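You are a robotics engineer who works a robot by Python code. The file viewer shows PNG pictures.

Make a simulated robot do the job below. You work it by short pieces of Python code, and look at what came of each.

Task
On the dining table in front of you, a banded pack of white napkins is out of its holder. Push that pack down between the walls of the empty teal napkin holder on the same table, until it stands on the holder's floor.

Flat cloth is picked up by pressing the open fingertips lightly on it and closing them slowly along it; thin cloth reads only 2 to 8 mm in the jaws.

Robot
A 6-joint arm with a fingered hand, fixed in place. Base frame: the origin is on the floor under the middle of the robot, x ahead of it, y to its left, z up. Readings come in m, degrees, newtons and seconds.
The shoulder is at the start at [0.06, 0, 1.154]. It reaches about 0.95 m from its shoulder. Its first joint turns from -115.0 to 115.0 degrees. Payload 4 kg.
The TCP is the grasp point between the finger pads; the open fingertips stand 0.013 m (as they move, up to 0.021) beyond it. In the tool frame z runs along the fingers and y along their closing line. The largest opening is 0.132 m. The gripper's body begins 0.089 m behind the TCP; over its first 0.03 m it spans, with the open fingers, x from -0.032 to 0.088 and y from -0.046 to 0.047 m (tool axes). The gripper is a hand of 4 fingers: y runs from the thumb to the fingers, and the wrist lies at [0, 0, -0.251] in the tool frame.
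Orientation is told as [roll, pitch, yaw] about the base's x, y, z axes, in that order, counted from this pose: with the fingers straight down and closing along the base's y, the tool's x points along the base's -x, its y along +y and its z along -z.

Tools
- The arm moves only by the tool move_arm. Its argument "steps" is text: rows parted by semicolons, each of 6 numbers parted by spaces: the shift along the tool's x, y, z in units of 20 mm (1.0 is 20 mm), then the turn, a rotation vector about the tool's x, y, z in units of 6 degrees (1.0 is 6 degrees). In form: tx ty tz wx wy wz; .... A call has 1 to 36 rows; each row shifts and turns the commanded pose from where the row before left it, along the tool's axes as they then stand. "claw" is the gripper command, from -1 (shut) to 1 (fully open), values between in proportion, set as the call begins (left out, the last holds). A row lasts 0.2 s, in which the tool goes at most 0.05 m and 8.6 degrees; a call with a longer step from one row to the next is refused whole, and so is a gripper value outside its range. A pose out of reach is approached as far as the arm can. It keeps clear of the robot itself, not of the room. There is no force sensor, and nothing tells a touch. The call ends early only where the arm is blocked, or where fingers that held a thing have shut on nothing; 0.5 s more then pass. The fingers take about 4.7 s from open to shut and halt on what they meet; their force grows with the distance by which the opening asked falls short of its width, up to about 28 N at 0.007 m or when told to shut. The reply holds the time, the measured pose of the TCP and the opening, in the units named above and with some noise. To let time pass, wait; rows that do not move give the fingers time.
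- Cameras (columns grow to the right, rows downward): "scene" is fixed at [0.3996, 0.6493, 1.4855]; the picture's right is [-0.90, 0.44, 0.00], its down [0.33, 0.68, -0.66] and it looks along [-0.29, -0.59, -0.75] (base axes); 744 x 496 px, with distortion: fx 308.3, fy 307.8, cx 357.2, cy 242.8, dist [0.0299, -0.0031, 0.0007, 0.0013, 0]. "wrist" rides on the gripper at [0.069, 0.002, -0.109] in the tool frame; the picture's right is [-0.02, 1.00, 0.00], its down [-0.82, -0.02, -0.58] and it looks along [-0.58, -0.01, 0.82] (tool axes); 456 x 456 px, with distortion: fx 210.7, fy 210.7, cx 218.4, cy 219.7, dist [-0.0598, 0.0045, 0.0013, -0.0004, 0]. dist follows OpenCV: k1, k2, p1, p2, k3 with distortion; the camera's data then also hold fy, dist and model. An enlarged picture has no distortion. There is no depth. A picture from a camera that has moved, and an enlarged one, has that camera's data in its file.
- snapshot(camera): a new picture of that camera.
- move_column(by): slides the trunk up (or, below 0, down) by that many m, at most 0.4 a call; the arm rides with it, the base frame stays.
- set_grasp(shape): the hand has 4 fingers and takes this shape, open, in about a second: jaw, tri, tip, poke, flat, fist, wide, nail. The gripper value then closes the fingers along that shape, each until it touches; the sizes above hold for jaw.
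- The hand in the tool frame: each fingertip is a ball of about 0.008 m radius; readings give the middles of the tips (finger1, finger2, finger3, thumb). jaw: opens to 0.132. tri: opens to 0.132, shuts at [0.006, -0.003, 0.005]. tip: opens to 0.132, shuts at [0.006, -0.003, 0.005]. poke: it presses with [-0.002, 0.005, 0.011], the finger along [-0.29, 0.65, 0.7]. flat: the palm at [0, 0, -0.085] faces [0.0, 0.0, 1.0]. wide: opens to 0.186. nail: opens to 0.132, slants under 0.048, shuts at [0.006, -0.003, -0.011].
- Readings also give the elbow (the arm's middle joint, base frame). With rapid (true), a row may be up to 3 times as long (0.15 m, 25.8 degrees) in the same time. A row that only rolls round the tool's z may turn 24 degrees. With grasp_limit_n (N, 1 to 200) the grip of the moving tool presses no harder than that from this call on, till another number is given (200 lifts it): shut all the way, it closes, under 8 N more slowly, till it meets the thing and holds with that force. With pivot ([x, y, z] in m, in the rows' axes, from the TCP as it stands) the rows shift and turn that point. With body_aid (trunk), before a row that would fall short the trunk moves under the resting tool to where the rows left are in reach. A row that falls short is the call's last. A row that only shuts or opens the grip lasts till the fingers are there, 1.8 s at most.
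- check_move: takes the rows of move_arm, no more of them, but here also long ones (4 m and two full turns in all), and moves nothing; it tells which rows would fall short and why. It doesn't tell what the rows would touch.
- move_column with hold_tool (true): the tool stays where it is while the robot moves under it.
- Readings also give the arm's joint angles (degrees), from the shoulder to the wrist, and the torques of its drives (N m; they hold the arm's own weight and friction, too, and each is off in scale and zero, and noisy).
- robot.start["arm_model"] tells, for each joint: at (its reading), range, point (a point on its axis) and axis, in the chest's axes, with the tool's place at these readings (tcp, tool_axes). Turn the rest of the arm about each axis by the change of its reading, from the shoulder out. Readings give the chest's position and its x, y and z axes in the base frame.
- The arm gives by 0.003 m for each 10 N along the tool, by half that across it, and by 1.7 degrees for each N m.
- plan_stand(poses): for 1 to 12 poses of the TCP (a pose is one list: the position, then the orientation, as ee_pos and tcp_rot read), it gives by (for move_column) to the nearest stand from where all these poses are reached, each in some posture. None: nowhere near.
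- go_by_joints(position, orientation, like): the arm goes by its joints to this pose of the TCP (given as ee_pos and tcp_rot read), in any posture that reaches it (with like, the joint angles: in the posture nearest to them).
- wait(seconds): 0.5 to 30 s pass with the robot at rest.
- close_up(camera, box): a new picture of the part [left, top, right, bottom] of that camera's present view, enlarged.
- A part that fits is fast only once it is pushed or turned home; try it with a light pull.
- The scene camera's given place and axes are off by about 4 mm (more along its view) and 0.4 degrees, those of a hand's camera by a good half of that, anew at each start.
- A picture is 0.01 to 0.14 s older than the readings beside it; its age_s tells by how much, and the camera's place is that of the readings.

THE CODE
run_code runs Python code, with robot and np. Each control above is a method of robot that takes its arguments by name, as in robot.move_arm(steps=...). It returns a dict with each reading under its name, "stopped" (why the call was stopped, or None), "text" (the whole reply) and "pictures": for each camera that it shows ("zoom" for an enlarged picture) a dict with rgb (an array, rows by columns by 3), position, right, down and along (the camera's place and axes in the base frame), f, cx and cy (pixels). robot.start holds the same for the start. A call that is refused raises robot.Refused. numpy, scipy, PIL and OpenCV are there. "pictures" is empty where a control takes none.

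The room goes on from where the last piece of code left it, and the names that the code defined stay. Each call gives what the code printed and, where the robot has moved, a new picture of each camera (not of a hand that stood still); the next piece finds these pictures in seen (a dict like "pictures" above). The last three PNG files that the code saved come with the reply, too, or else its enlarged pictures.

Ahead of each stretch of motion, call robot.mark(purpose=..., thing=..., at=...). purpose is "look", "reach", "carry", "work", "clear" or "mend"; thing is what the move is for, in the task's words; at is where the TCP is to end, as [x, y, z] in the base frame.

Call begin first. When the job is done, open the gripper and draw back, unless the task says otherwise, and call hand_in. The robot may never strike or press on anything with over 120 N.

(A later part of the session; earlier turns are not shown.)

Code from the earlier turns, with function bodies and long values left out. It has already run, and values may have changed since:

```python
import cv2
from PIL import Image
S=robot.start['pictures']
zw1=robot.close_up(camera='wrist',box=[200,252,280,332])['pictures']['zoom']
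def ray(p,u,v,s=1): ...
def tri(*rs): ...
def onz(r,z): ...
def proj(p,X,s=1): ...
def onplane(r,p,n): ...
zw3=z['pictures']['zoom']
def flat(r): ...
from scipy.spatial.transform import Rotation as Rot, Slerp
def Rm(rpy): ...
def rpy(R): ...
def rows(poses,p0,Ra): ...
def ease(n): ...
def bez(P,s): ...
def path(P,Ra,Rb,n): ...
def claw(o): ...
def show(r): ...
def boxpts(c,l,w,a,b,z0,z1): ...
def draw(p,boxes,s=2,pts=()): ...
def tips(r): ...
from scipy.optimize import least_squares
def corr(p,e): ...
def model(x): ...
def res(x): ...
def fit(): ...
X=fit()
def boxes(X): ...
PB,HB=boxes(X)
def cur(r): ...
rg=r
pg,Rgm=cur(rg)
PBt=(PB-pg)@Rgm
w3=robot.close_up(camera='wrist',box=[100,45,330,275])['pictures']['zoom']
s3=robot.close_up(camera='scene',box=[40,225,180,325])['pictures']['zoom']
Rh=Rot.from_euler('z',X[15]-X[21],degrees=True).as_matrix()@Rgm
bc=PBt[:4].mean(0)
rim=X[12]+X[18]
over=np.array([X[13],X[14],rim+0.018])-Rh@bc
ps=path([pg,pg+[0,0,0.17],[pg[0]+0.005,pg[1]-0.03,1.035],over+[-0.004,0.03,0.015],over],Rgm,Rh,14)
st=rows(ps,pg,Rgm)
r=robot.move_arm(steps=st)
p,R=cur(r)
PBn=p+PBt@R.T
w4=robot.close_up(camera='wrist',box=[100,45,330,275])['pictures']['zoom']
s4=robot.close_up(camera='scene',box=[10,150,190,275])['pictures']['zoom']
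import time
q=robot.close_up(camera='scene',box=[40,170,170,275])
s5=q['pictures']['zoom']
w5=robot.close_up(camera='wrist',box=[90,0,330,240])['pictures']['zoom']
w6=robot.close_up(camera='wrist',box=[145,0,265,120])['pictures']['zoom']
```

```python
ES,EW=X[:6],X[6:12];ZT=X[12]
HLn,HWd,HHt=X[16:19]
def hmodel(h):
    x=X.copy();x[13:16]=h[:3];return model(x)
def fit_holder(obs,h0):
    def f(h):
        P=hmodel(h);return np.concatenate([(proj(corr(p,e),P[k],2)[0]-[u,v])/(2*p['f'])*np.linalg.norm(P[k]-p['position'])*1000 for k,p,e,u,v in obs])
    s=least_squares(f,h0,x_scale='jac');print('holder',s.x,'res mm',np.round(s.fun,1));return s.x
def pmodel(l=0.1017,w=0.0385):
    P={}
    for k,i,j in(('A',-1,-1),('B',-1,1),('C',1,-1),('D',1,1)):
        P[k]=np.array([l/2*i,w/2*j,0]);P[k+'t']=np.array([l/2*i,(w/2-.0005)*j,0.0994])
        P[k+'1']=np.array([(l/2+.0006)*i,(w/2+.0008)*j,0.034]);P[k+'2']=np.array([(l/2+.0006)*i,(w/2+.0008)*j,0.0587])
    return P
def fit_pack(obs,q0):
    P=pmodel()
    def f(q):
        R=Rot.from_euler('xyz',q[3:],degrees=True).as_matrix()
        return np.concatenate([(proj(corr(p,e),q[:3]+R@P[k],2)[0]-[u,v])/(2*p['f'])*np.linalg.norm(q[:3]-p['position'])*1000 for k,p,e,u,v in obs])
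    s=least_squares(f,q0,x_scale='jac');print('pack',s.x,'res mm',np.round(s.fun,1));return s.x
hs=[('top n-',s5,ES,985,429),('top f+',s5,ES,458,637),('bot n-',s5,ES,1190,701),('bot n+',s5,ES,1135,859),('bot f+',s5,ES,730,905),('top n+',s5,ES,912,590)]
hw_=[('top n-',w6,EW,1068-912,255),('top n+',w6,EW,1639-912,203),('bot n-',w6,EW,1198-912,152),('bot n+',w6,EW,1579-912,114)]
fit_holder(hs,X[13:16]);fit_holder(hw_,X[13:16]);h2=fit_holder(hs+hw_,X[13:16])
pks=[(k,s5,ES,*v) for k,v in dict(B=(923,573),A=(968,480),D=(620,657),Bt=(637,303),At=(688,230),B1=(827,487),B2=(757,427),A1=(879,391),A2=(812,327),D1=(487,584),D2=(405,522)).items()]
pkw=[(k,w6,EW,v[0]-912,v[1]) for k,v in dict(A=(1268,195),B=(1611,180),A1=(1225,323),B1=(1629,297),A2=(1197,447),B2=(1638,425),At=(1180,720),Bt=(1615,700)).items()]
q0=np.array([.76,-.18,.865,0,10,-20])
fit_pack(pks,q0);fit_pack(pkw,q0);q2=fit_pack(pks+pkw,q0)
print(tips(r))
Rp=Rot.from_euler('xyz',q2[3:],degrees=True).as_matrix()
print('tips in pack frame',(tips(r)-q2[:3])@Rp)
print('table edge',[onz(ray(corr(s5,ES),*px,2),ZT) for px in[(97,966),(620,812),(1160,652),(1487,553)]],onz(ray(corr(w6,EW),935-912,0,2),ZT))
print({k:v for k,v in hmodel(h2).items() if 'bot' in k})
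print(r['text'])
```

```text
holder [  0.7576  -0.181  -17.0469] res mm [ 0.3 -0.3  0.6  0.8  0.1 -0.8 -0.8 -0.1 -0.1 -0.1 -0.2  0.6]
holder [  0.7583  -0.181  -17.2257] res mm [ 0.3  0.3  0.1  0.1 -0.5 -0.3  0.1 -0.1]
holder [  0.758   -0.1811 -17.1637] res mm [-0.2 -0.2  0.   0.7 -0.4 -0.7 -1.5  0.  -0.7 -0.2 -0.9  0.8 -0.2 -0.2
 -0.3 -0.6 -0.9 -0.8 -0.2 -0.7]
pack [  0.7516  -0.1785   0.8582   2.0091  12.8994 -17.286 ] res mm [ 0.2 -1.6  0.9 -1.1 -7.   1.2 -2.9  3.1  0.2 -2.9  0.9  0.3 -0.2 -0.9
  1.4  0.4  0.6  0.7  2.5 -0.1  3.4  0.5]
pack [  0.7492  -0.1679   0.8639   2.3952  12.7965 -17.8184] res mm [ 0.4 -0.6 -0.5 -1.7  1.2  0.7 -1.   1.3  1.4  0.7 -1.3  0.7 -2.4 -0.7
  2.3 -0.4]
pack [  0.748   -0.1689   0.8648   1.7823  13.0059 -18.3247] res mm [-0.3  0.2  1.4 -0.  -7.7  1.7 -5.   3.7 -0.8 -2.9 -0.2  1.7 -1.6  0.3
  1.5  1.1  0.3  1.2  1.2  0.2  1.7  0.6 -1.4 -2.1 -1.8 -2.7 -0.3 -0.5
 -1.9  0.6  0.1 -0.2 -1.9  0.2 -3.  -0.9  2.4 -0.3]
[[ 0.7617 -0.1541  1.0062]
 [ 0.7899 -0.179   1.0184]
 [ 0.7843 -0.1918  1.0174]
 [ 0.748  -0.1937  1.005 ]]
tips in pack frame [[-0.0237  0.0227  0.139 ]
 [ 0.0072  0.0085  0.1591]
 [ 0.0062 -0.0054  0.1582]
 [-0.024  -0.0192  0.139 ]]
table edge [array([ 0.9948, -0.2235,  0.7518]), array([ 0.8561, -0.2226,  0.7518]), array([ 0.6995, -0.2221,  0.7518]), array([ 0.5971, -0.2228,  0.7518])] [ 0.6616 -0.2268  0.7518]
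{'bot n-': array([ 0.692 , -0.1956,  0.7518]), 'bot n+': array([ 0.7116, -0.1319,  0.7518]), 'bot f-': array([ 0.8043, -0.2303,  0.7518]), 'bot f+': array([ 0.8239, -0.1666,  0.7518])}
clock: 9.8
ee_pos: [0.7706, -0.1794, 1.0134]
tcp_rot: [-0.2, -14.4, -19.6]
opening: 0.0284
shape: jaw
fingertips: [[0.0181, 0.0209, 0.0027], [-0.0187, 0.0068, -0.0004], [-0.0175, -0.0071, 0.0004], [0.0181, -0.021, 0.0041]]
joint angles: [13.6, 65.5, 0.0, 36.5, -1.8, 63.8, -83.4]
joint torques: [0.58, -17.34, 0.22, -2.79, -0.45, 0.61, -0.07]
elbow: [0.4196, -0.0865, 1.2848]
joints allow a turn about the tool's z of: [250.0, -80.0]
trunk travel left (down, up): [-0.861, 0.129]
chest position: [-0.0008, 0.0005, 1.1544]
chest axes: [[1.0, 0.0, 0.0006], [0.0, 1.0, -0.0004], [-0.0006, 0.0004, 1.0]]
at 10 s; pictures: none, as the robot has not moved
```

```python
pks2=[o for o in pks if o[0] not in('D','Bt','At')]
pkw2=[o for o in pkw if o[0] not in('Bt','At')]
fit_pack(pks2,q0);fit_pack(pkw2,q0);q2=fit_pack(pks2+pkw2,q0)
def f(q):
    P=pmodel(q[6],q[7]);R=Rot.from_euler('xyz',q[3:6],degrees=True).as_matrix()
    return np.concatenate([(proj(corr(p,e),q[:3]+R@P[k],2)[0]-[u,v])/(2*p['f'])*np.linalg.norm(q[:3]-p['position'])*1000 for k,p,e,u,v in pks2+pkw2])
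s=least_squares(f,np.r_[q2,.1017,.0385],x_scale='jac');print(s.x,np.round(s.fun,1));q2=s.x[:6];PL,PW=s.x[6:]
Rp=Rot.from_euler('xyz',q2[3:],degrees=True).as_matrix()
print('tips in pack frame',(tips(r)-q2[:3])@Rp)
def pbox(q,h=0.0994): 
    R=Rot.from_euler('xyz',q[3:6],degrees=True).as_matrix()
    return q[:3]+boxpts(np.zeros(3),np.array([1,0,0]),np.array([0,1,0]),PL,PW,0,h)@R.T
def hbox(h):
    P=hmodel(h);return np.array([P[t+' '+k] for t in('bot','top') for k in('n-','n+','f+','f-')])
def inh(Xw,h): return (Xw-np.r_[h[:2],ZT])@Rot.from_euler('z',h[2],degrees=True).as_matrix()
print('pack in holder frame',inh(pbox(q2),h2))
Image.fromarray(np.hstack([draw(corr(w5,EW),[pbox(q2),hbox(h2)]),draw(corr(w6,EW),[pbox(q2),hbox(h2)])])).save('a.png')
Image.fromarray(draw(corr(s5,ES),[pbox(q2),pbox(q2,0.12),hbox(h2)],pts=tips(r))).save('b.png')
```

```text
pack [  0.75    -0.172    0.8635   1.7753  12.2142 -17.1528] res mm [-0.4 -0.8  0.2 -0.7  0.4  0.8 -0.6 -0.6  0.8  0.5  0.   0.6 -0.6 -0.1
  0.2  0.3]
pack [  0.7493  -0.1681   0.8702   2.2107  11.4135 -18.0684] res mm [-0.3  0.2  0.2 -0.7  0.1  0.3  0.   1.  -0.  -0.4 -0.  -0.3]
pack [  0.7487  -0.1684   0.8659   1.8341  12.3519 -17.8633] res mm [-1.2  0.   0.2 -0.1 -0.6  1.4 -1.7 -0.1  0.6  0.9 -0.3  0.9 -1.2 -0.3
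 -0.5 -0.  -0.8 -0.8 -1.2 -2.1  0.2  0.  -1.1  0.4  0.7 -0.2 -1.  -0.6]
[  0.7484  -0.1677   0.8664   2.1269  12.0336 -17.3472   0.1001   0.039 ] [-1.5  0.3 -0.2 -0.1 -0.7  1.5 -1.6 -0.1  0.5  0.8 -0.2  0.6 -0.5 -0.3
  0.3 -0.3 -0.9 -0.  -0.6 -2.  -0.1  0.5 -0.7  0.1  0.2  0.  -0.6 -1.1]
tips in pack frame [[-0.0207  0.0221  0.1378]
 [ 0.0103  0.0074  0.1575]
 [ 0.009  -0.0065  0.1567]
 [-0.0217 -0.0198  0.1379]]
pack in holder frame [[-0.0622 -0.0093  0.1243]
 [-0.0618  0.0296  0.1257]
 [ 0.0361  0.0293  0.1049]
 [ 0.0356 -0.0096  0.1035]
 [-0.0415 -0.0131  0.2215]
 [-0.0411  0.0259  0.2229]
 [ 0.0568  0.0256  0.202 ]
 [ 0.0563 -0.0134  0.2006]]
at 10 s; pictures: a.png, b.png
```

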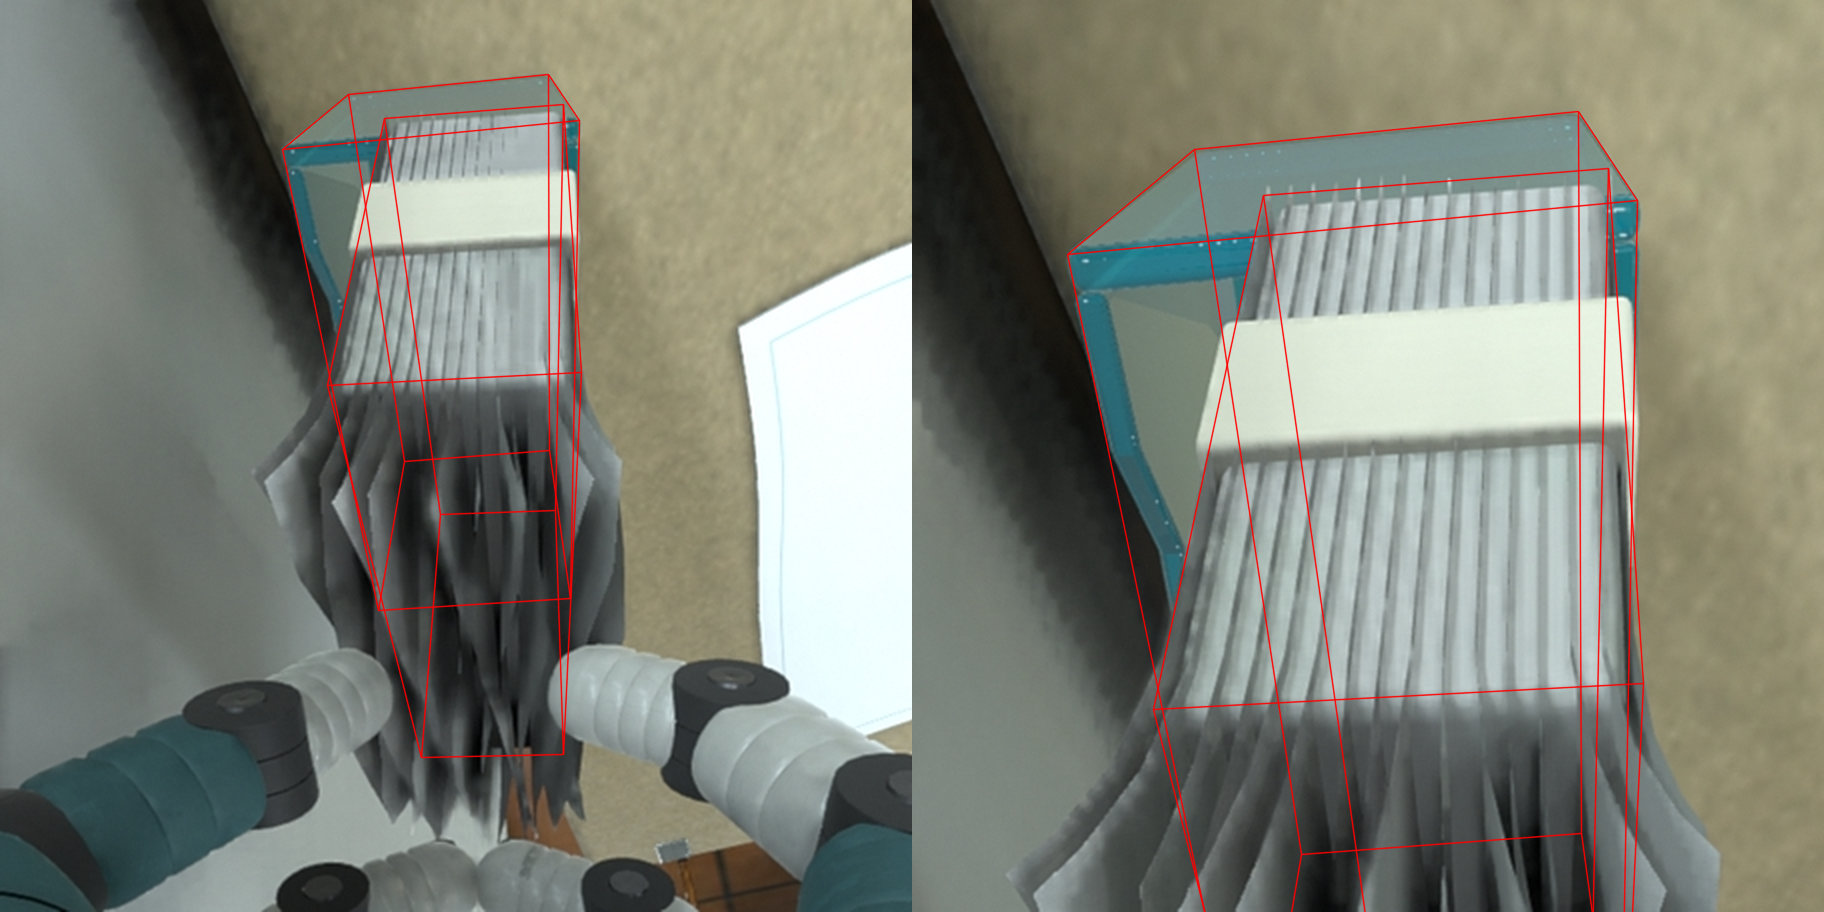

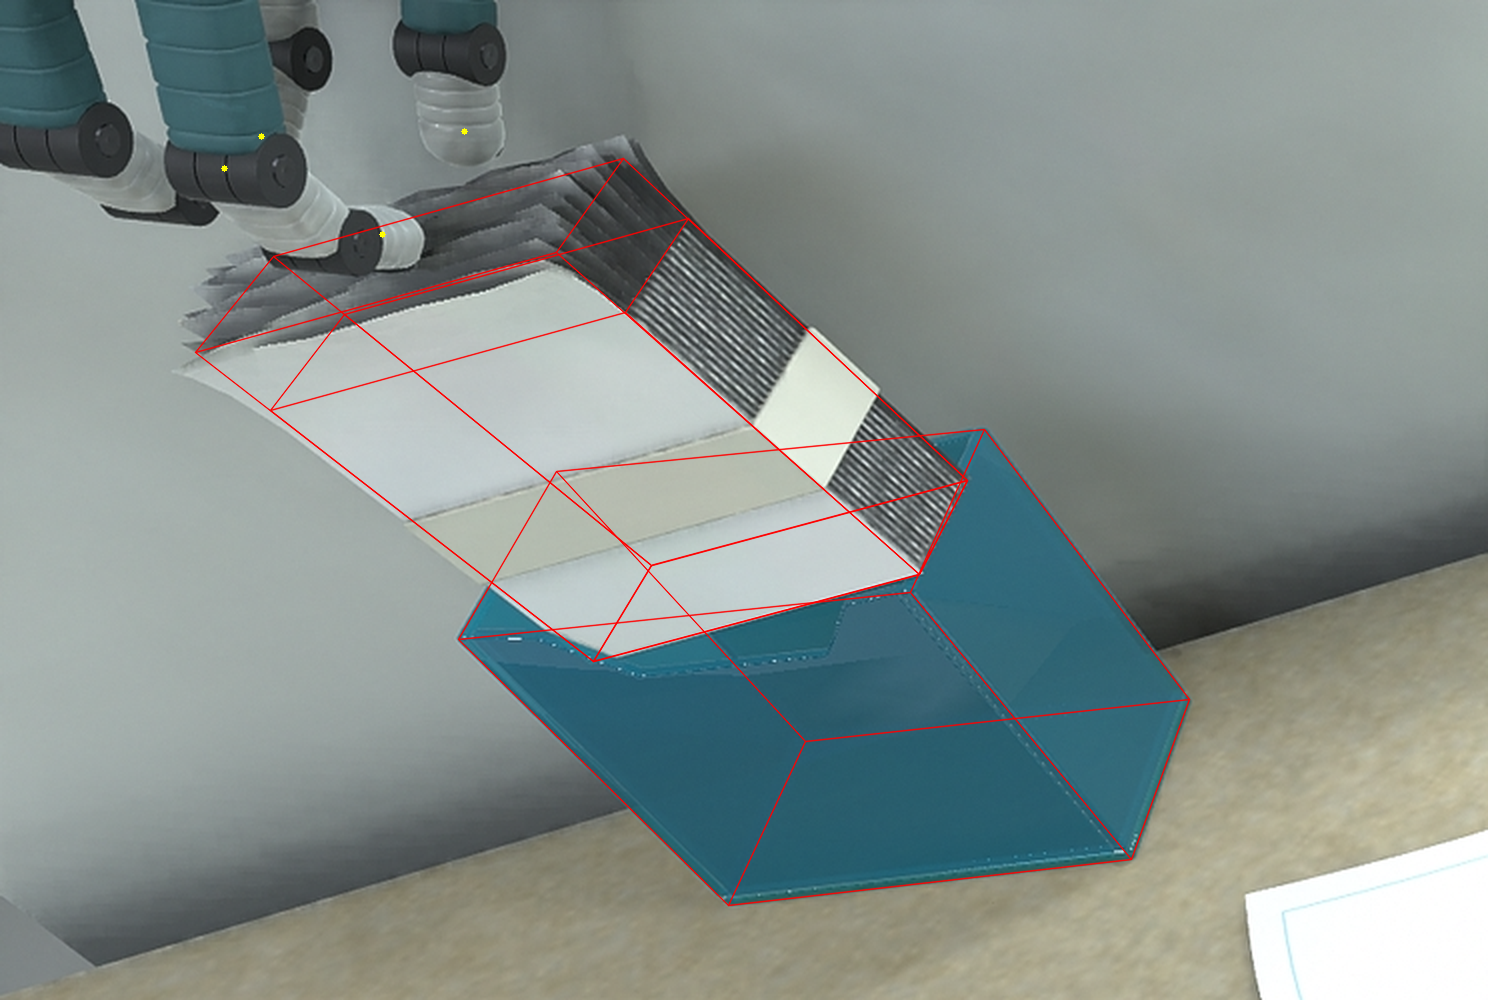

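```python
Rz=lambda a: Rot.from_euler('z',a,degrees=True).as_matrix()
Hh=Rz(h2[2])
d=Hh@np.array([-0.5,0.02,-0.866])
p,R=cur(r)
cmd_p=over+np.array([0.0002,0.0004,0.0008])
robot.mark(purpose='mend',thing='banded pack of white napkins',at=[float(v) for v in cmd_p+d*0.036])
ps=[(cmd_p+d*s,R) for s in(0.001,0.003,0.006)]
r=robot.move_arm(steps=rows(ps,cmd_p,R),claw=claw(0.036),grasp_limit_n=2);show(r);cmd_p=ps[-1][0];print(cmd_p)
def look(bx=True):
    global s5,w5,w6
    s5=robot.close_up(camera='scene',box=[40,170,170,275])['pictures']['zoom']
    w5=robot.close_up(camera='wrist',box=[70,0,350,280])['pictures']['zoom']
    w6=robot.close_up(camera='wrist',box=[135,10,285,160])['pictures']['zoom']
    B_=[pbox(q2),hbox(h2)] if bx else []
    Image.fromarray(np.hstack([draw(corr(w5,EW),B_),draw(corr(w6,EW),[])])).save('a.png')
    Image.fromarray(draw(corr(s5,ES),B_,pts=tips(r))).save('b.png')
look()
```

```text
{'stopped': None, 'clock': 11.4, 'ee_pos': [0.767, -0.1781, 1.002], 'tcp_rot': [-0.4, -13.9, -19.5], 'opening': 0.0358, 'fingertips': [[0.0175, 0.0258, 0.0049], [-0.0176, 0.0265, 0.0055], [-0.018, -0.0253, 0.0055], [0.0184, -0.0275, 0.0051]], 'joint angles': [13.6, 65.2, 0.0, 39.0, -1.9, 62.1, -83.3], 'joint torques': [-0.54, -20.25, -0.24, -5.45, 0.07, 0.15, 0.02]}
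[ 0.766  -0.178   1.0033]
at 11 s; pictures: scene, wrist, a.png, b.png
```

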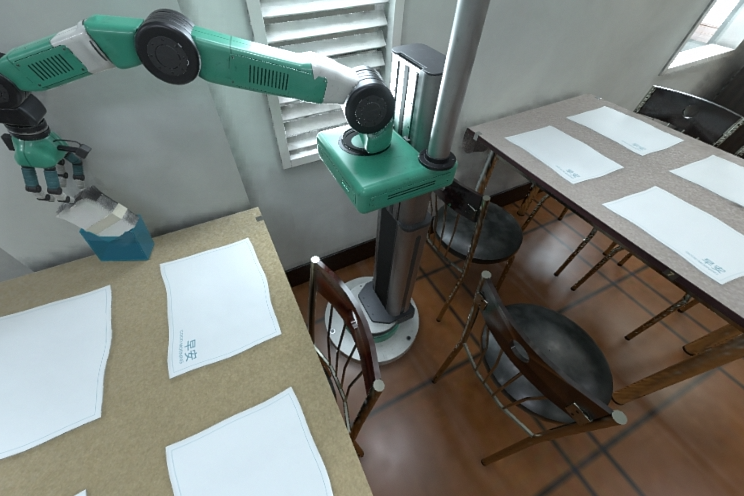

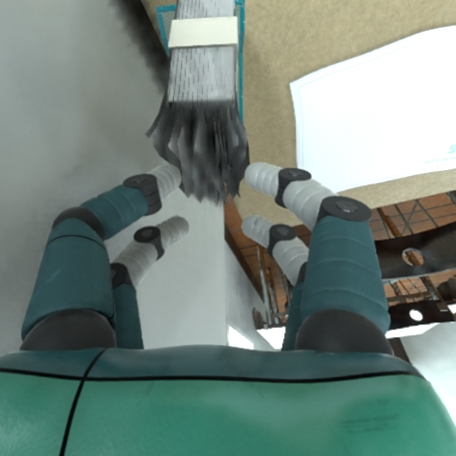

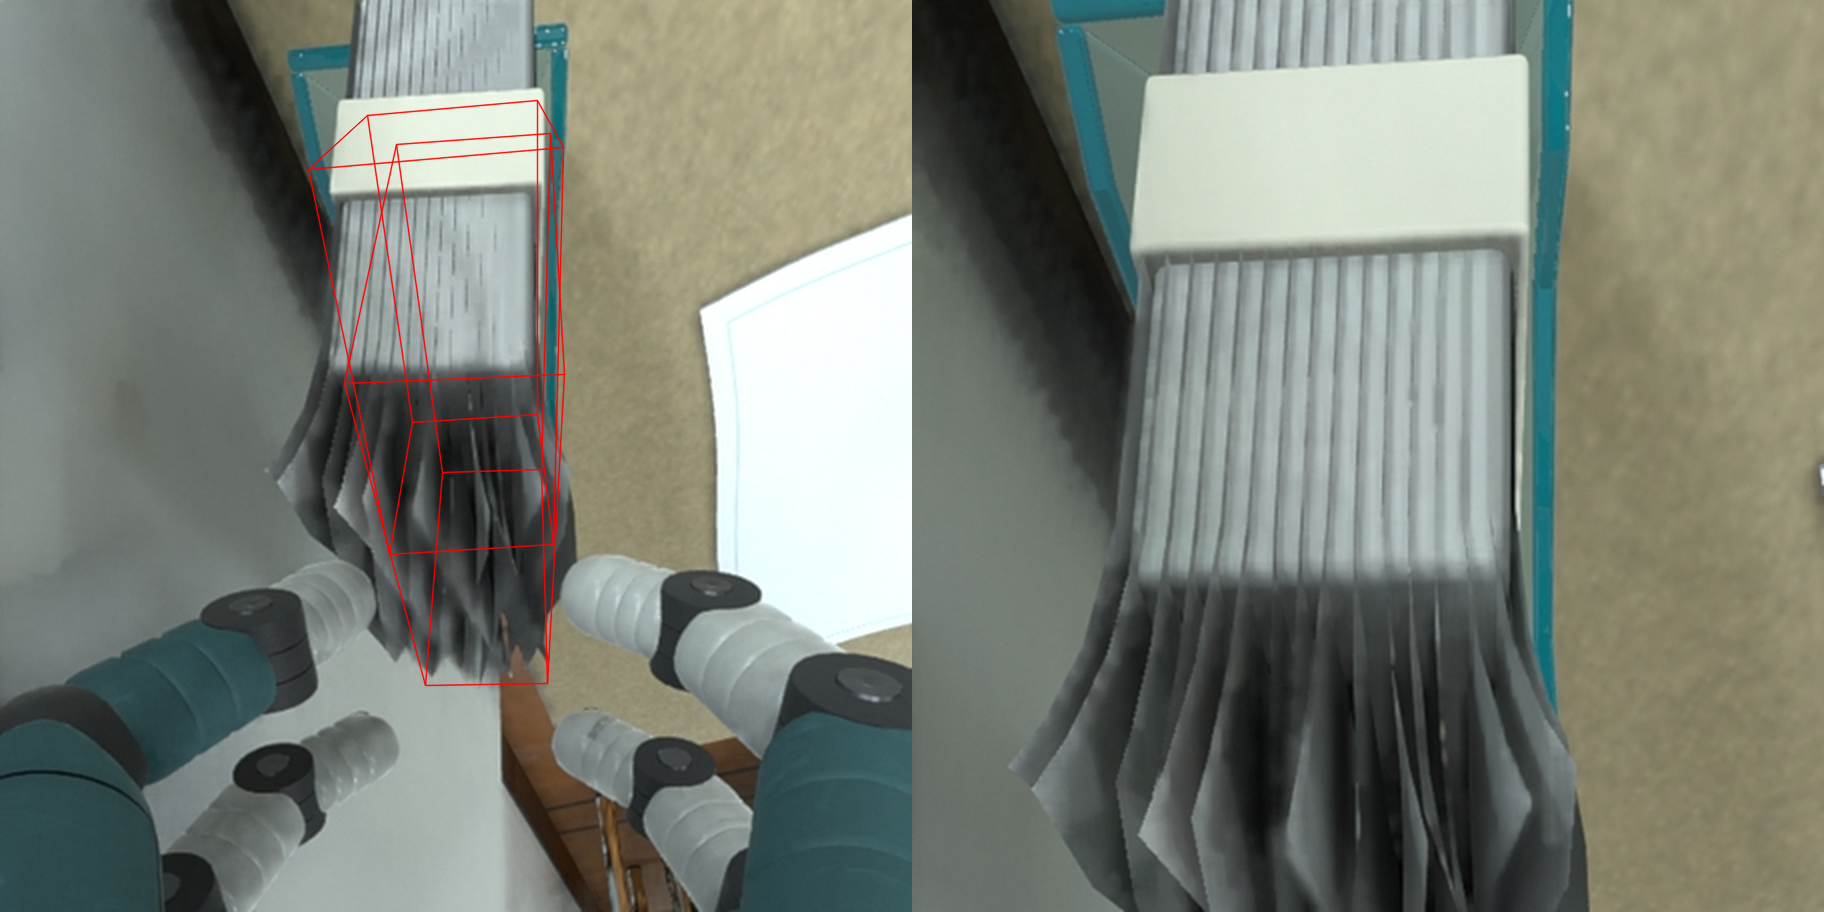

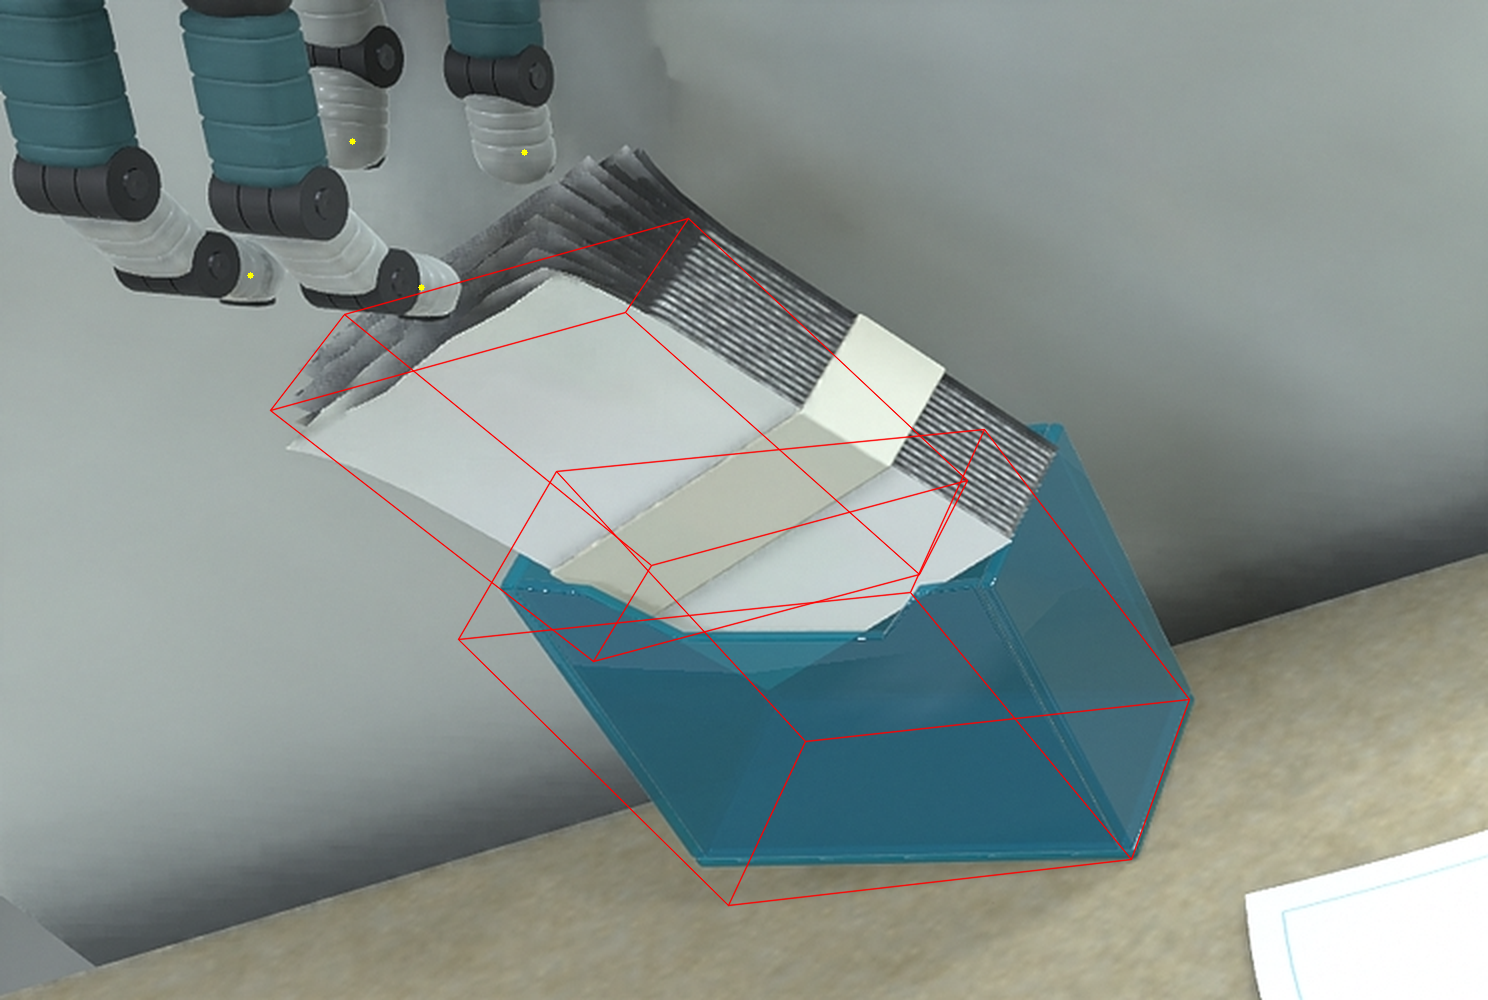

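```python
s5o=s5
time.sleep(1.0)
look(False)
print(np.abs(s5o['rgb'].astype(int)-s5['rgb']).mean())
def fit_h6(obs,q0):
    P0=hmodel([0,0,0]);P0={k:v-[0,0,ZT] for k,v in P0.items()}
    def f(q):
        R=Rot.from_euler('xyz',q[3:],degrees=True).as_matrix()
        o=np.concatenate([(proj(corr(p,e),q[:3]+R@P0[k],2)[0]-[u,v])/(2*p['f'])*np.linalg.norm(q[:3]+R@P0[k]-p['position'])*1000 for k,p,e,u,v in obs])
        return np.r_[o,[3000*((q[:3]+R@P0[k])[2]-ZT) for k in('bot n-','bot n+')]]
    s=least_squares(f,q0,x_scale='jac');print('holder',s.x,np.round(s.fun,1));return s.x
hq=fit_h6([('top n-',s5o,ES,1060,425),('top f+',s5o,ES,501,588),('bot n-',s5o,ES,1193,699),('bot n+',s5o,ES,1137,858),('bot f+',s5o,ES,701,865),('top n+',s5o,ES,990,585),('top n-',w5,EW,288,51),('top n+',w5,EW,566,24)],np.r_[h2[:2],0.76,0,-10,-17])
q3=fit_pack([(k,s5o,ES,*v) for k,v in dict(B=(1012,540),A=(1058,450),B1=(892,464),B2=(803,412),A1=(944,370),A2=(859,314),D2=(549,573)).items()]+[(k,w6,EW,v[0]-912,v[1]) for k,v in dict(A1=(1147,77),B1=(1527,55),A2=(1131,250),B2=(1528,232)).items()],q2)
Rp=Rot.from_euler('xyz',q3[3:],degrees=True).as_matrix()
print('tips in pack frame',(tips(r)-q3[:3])@Rp)
Rq=Rot.from_euler('xyz',hq[3:],degrees=True).as_matrix()
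print('pack in holder',(pbox(q3)-hq[:3])@Rq)
print('tips in flat holder frame',inh(tips(r),h2))
s6=robot.close_up(camera='scene',box=[45,165,125,219])['pictures']['zoom']
w7=robot.close_up(camera='wrist',box=[140,100,280,240])['pictures']['zoom']
Image.fromarray(draw(s6,[])).save('a.png');Image.fromarray(draw(corr(w7,EW),[pbox(q3,0.125)])).save('c.png')
```

```text
0.8363817204301075
holder [  0.7559  -0.1805   0.7612  -0.0581  -9.0869 -17.222 ] [ 0.4  0.   0.7  0.1  0.1 -0.2 -0.5  0.2 -0.   0.5  0.2  1.1 -0.8  0.2
 -0.   0.4  0.4  0.2]
pack [  0.7189  -0.1621   0.8588   2.5601  27.6067 -16.8262] res mm [-0.7 -0.1 -0.7 -0.6 -0.1  1.  -0.8 -0.6  0.3  0.5 -0.3  0.3  0.4 -0.6
  1.1 -0.3 -1.5 -0.8  1.3  0.3 -1.3 -0.5]
tips in pack frame [[-0.0301  0.0311  0.1342]
 [-0.0035  0.0312  0.1571]
 [-0.0055 -0.0205  0.1588]
 [-0.0331 -0.0221  0.135 ]]
pack in holder [[-0.0653 -0.0133  0.132 ]
 [-0.0645  0.0256  0.1335]
 [ 0.0157  0.0263  0.0737]
 [ 0.0149 -0.0126  0.0722]
 [-0.0059 -0.0175  0.2116]
 [-0.0052  0.0214  0.2131]
 [ 0.0751  0.0221  0.1533]
 [ 0.0743 -0.0168  0.1518]]
tips in flat holder frame [[-0.007   0.0319  0.2411]
 [ 0.0273  0.0312  0.2489]
 [ 0.0255 -0.0205  0.2494]
 [-0.01   -0.0213  0.241 ]]
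at 11 s; pictures: b.png, a.png, c.png
```

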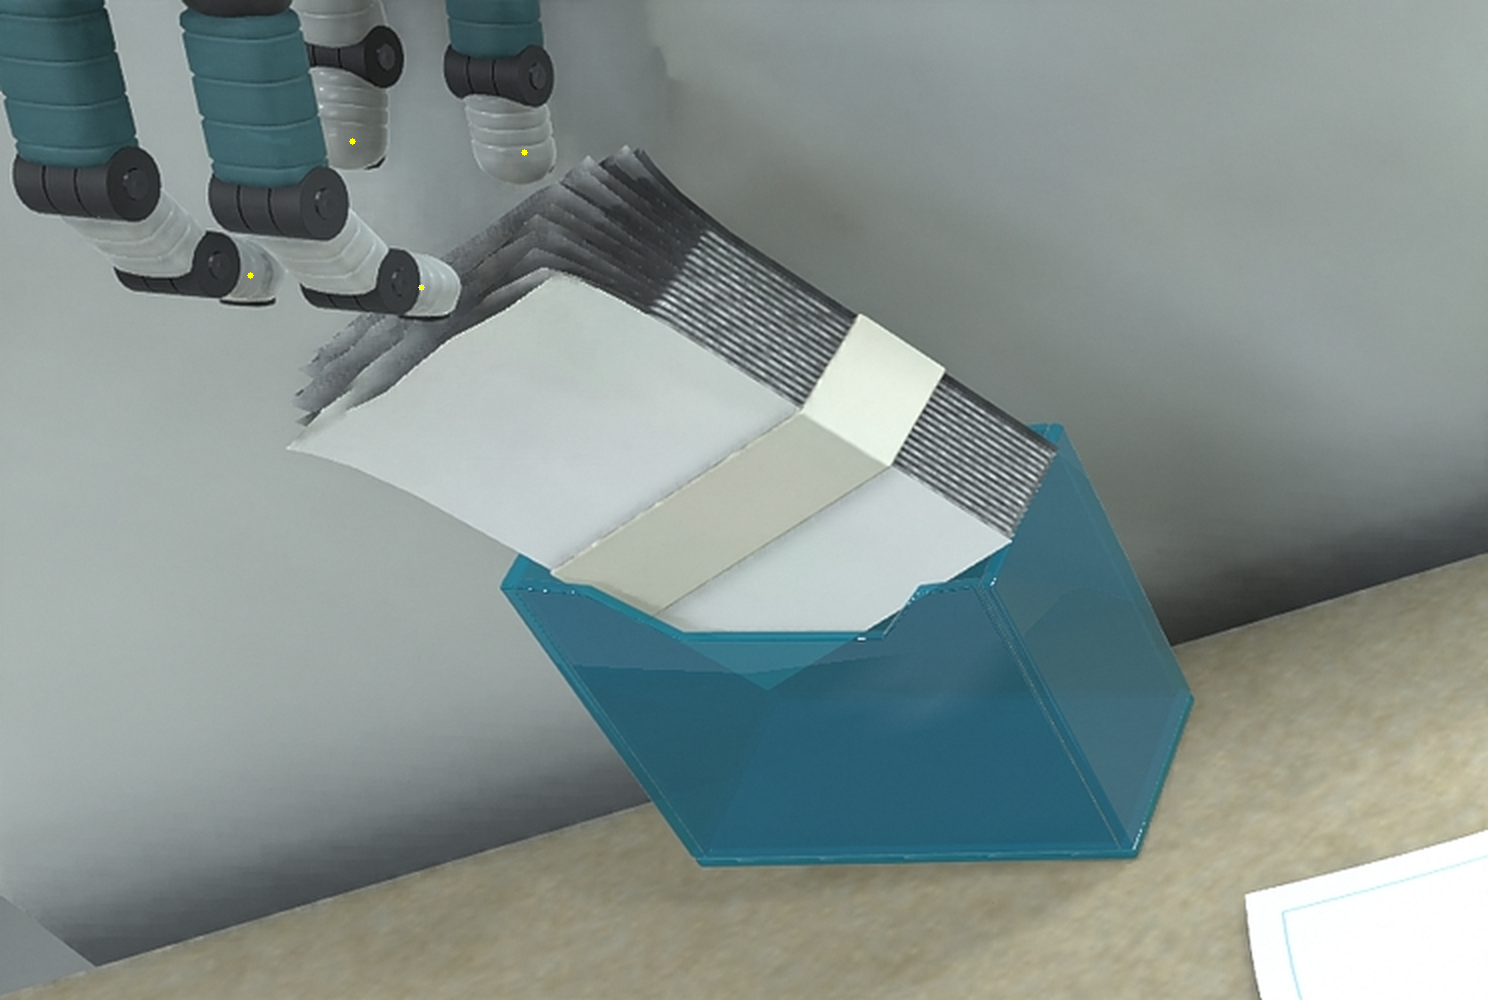

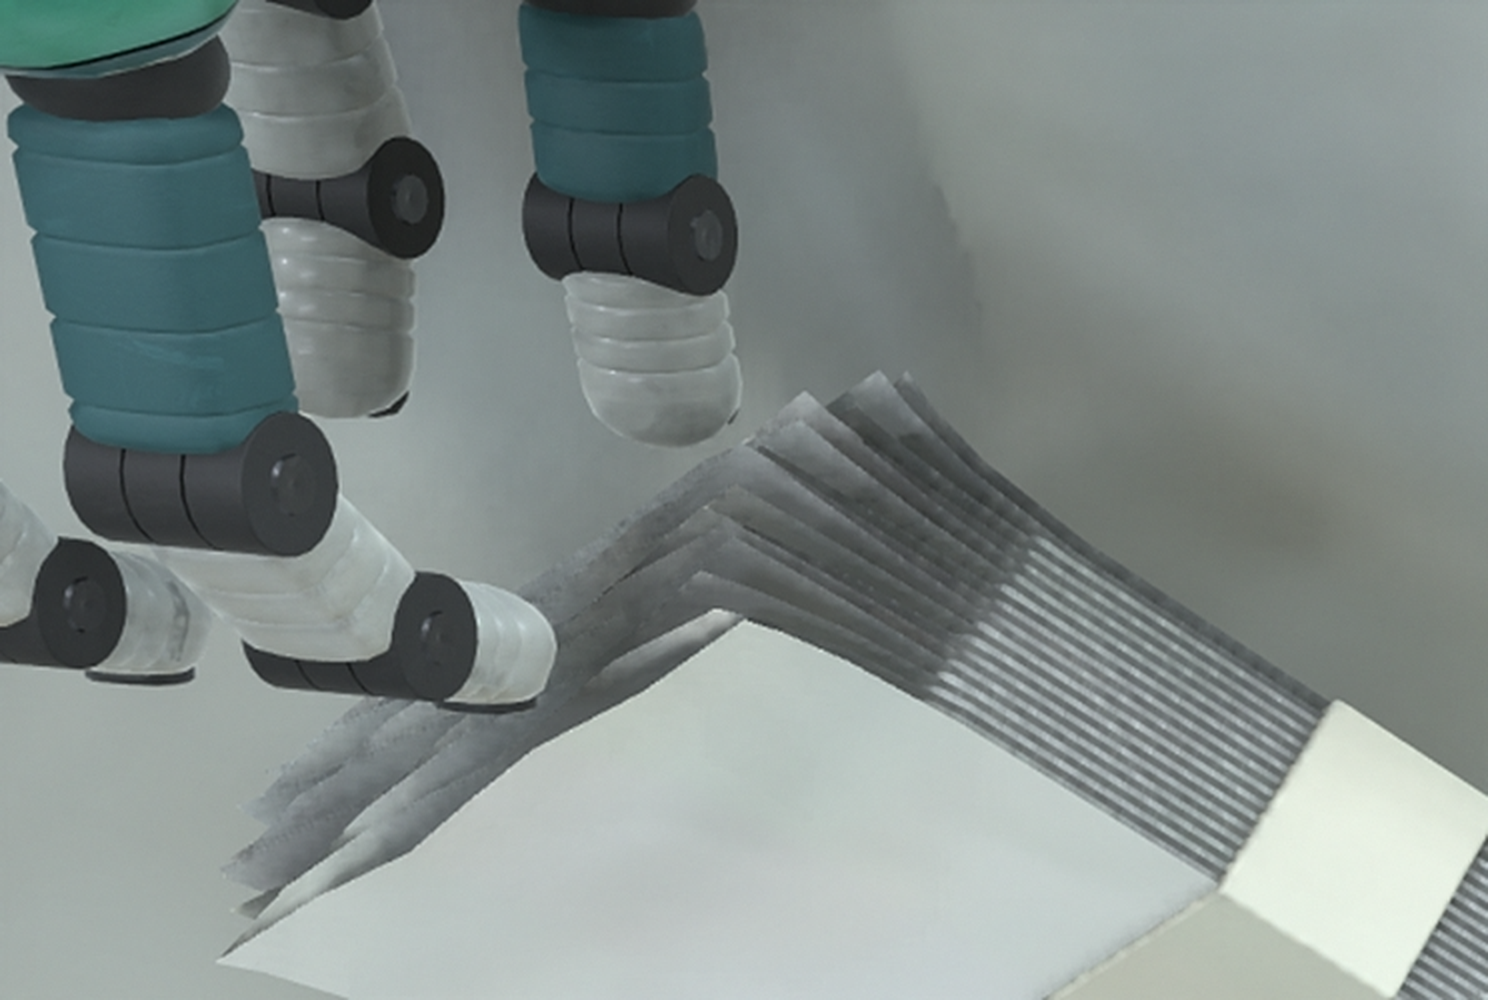

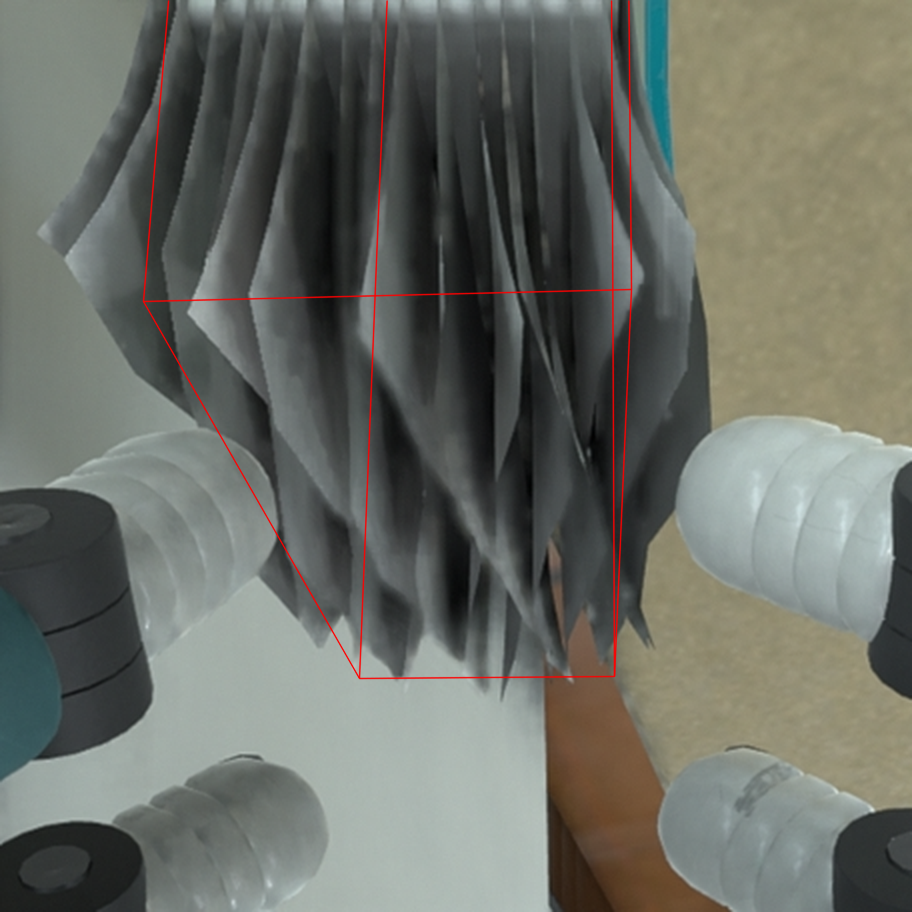

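```python
zc=corr(zw3,EW)
print('pillar floor',onz(ray(zc,228,42),0),onz(ray(zc,229,430),0),onz(ray(corr(zw1,EW),120,800,2),0),onz(ray(corr(zw1,EW),137,100,2),0))
sc0=corr(S['scene'],ES)
print('corner',tri(flat(ray(zc,95,405)),flat(ray(sc0,247,205)))[0],tri(flat(ray(zc,95,405)),flat(ray(sc0,216,115)))[0])
sa=robot.close_up(camera='scene',box=[0,110,260,284])['pictures']['zoom']
wa=robot.close_up(camera='wrist',box=[0,0,300,300])['pictures']['zoom']
def enh(p,lo,hi):
    g=cv2.GaussianBlur(p['rgb'].astype(np.float32),(0,0),1.2)
    hp=g-cv2.GaussianBlur(g,(0,0),14)
    return np.clip(128+hp*14,0,255).astype(np.uint8)
Image.fromarray(enh(sa,0,0)).resize((1488,1000)).save('a.png')
Image.fromarray(np.hstack([enh(wa,0,0),wa['rgb']])).resize((1824,912)).save('b.png')
```

```text
pillar floor [ 0.3861 -0.2582  0.    ] [ 2.78   -0.3652  0.    ] [ 2.4385 -0.3466  0.    ] [ 1.4997 -0.2921  0.    ]
corner [ 0.3931 -0.2649  0.    ] [ 0.3885 -0.2627  0.    ]
at 11 s; pictures: a.png, b.png
```

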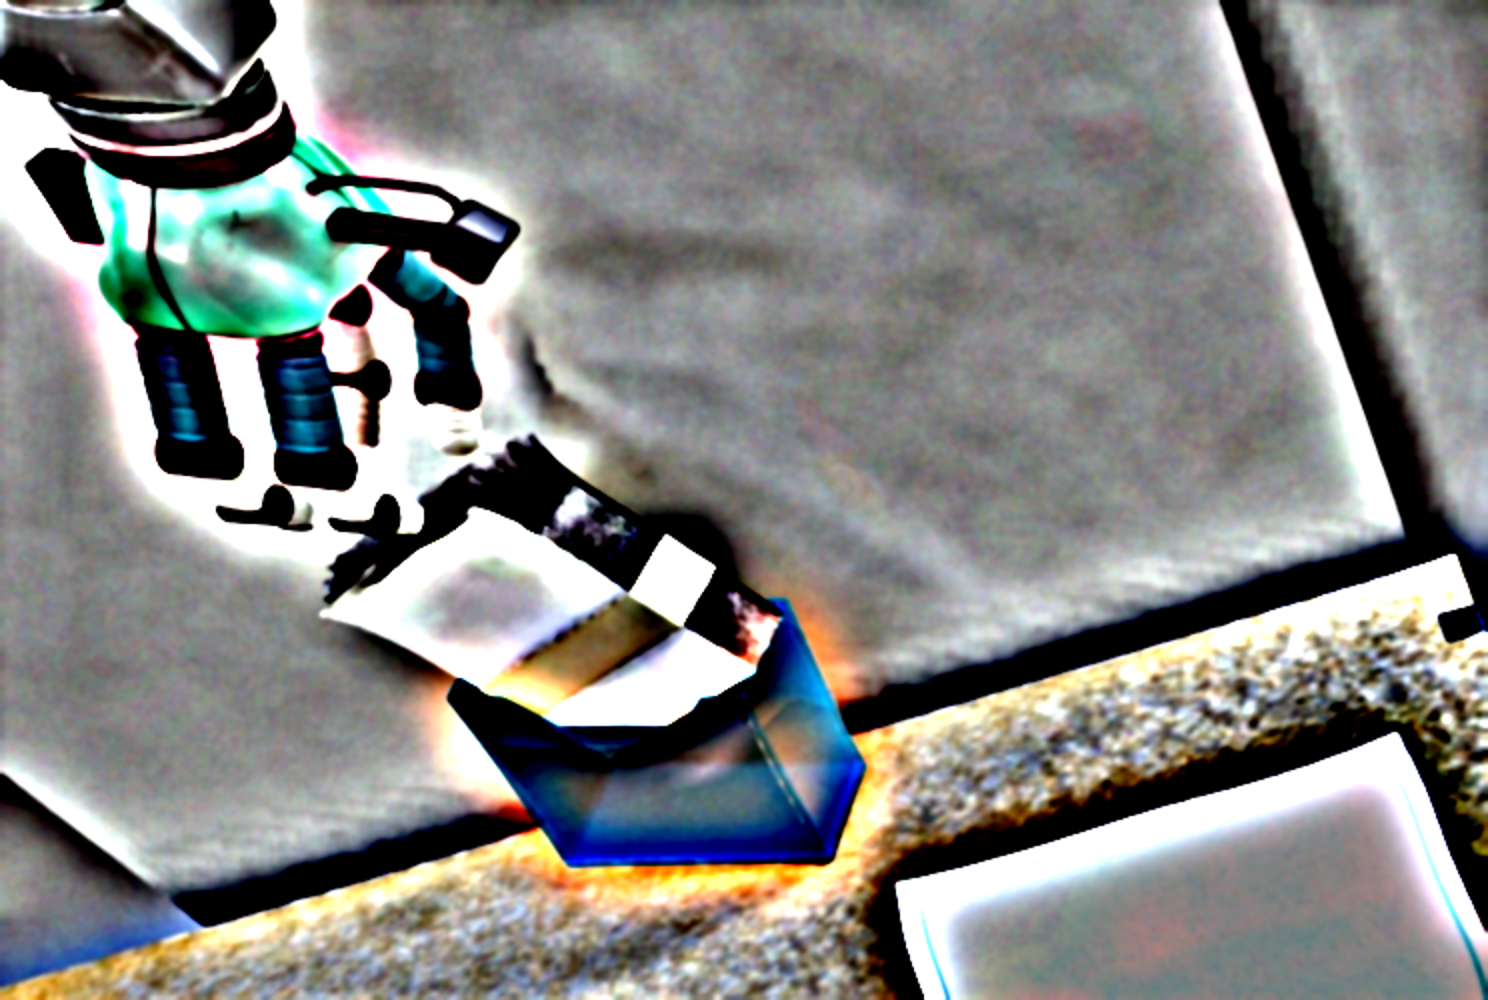

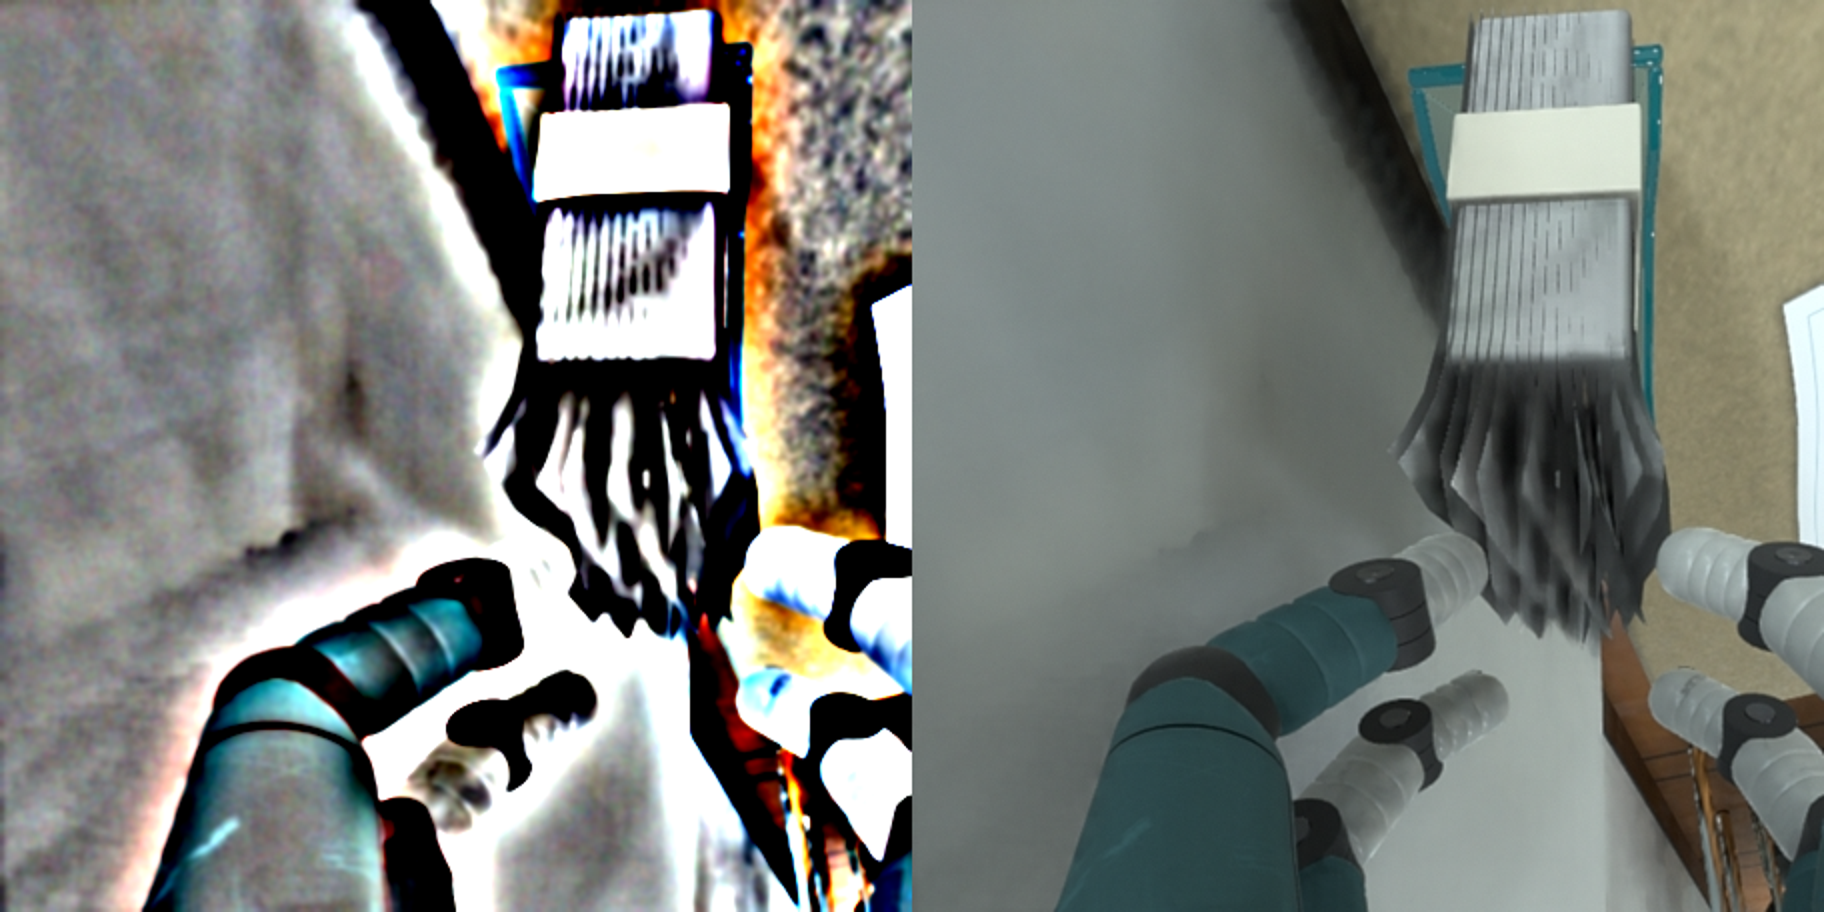

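```python
print('shadow',tri(ray(corr(sa,ES),535,365,2),ray(corr(wa,EW),280,540,2)))
print('far corner',tri(flat(ray(corr(sa,ES),150,882,2)),flat(ray(corr(wa,EW),690,700,2)))[0])
p,R=cur(r)
# knuckle outer extents from wrist picture
for nm,px,xt in [('thumb knuckle',(1128-912,700),0.018),('far- knuckle',(1310-912,835),-0.008)]:
    print(nm,R.T@(onplane(ray(corr(wa,EW),*px,2),p+R[:,0]*xt,R[:,0])-p))
Hh=Rz(h2[2]);Oh=np.r_[h2[:2],ZT]
def W(v): return Oh+Hh@np.array(v)
NP=np.array([0.018,0,0.005])
n0=inh(p+R@NP,h2);print(n0)
piv=np.array([-0.0588-0.001,0,0])
def letdown(s):
    a=9.6*s
    v=piv+Rot.from_euler('y',a,degrees=True).as_matrix()@(n0-piv)+np.array([-0.003,0,0.004])*s
    Rr=Rm([-0.4*(1-s),-13.9-6.5*s,-19.5+2.3*s])
    return W(v)-Rr@NP,Rr
ps=[letdown(s) for s in ease(8)]
for pp,Rr in ps: print(pp,pp+Rr@[-0.029,-0.066,-0.05],np.linalg.norm(pp-Rr[:,2]*.251-[.06,0,1.154]))
st=rows(ps,p,R);print(robot.check_move(steps=st)['text'])
```

```text
shadow (array([ 0.7176, -0.2441,  0.9922]), [np.float64(0.0005382796873214528), np.float64(0.0005382796873216561)])
far corner [ 1.0166 -0.2566  0.    ]
thumb knuckle [ 0.018  -0.0652 -0.041 ]
far- knuckle [-0.008  -0.044  -0.0454]
[-0.0085  0.0062  0.241 ]
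[ 0.7698 -0.1789  1.0018] [ 0.7628 -0.246   1.0578] 0.6760658737764659
[ 0.7739 -0.1801  1.0013] [ 0.7664 -0.247   1.0575] 0.6768442198444293
[ 0.7788 -0.1815  1.0007] [ 0.7709 -0.2483  1.057 ] 0.6777632033317836
[ 0.7842 -0.1831  0.9998] [ 0.7758 -0.2496  1.0563] 0.6787259268860184
[ 0.7896 -0.1846  0.9987] [ 0.7806 -0.251   1.0554] 0.6796372390476747
[ 0.7944 -0.186   0.9976] [ 0.7849 -0.2522  1.0544] 0.6804207090907322
[ 0.7983 -0.1872  0.9966] [ 0.7884 -0.2532  1.0535] 0.6810270801035304
[ 0.801  -0.1879  0.9959] [ 0.7908 -0.2539  1.0528] 0.6814348996594974
every row is in reach
fingertips at the last pose, as now bent (base frame): [[0.794, -0.159, 0.985], [0.826, -0.169, 0.998], [0.811, -0.218, 0.998], [0.778, -0.21, 0.985]]
at 11 s; pictures: scene, wrist
```

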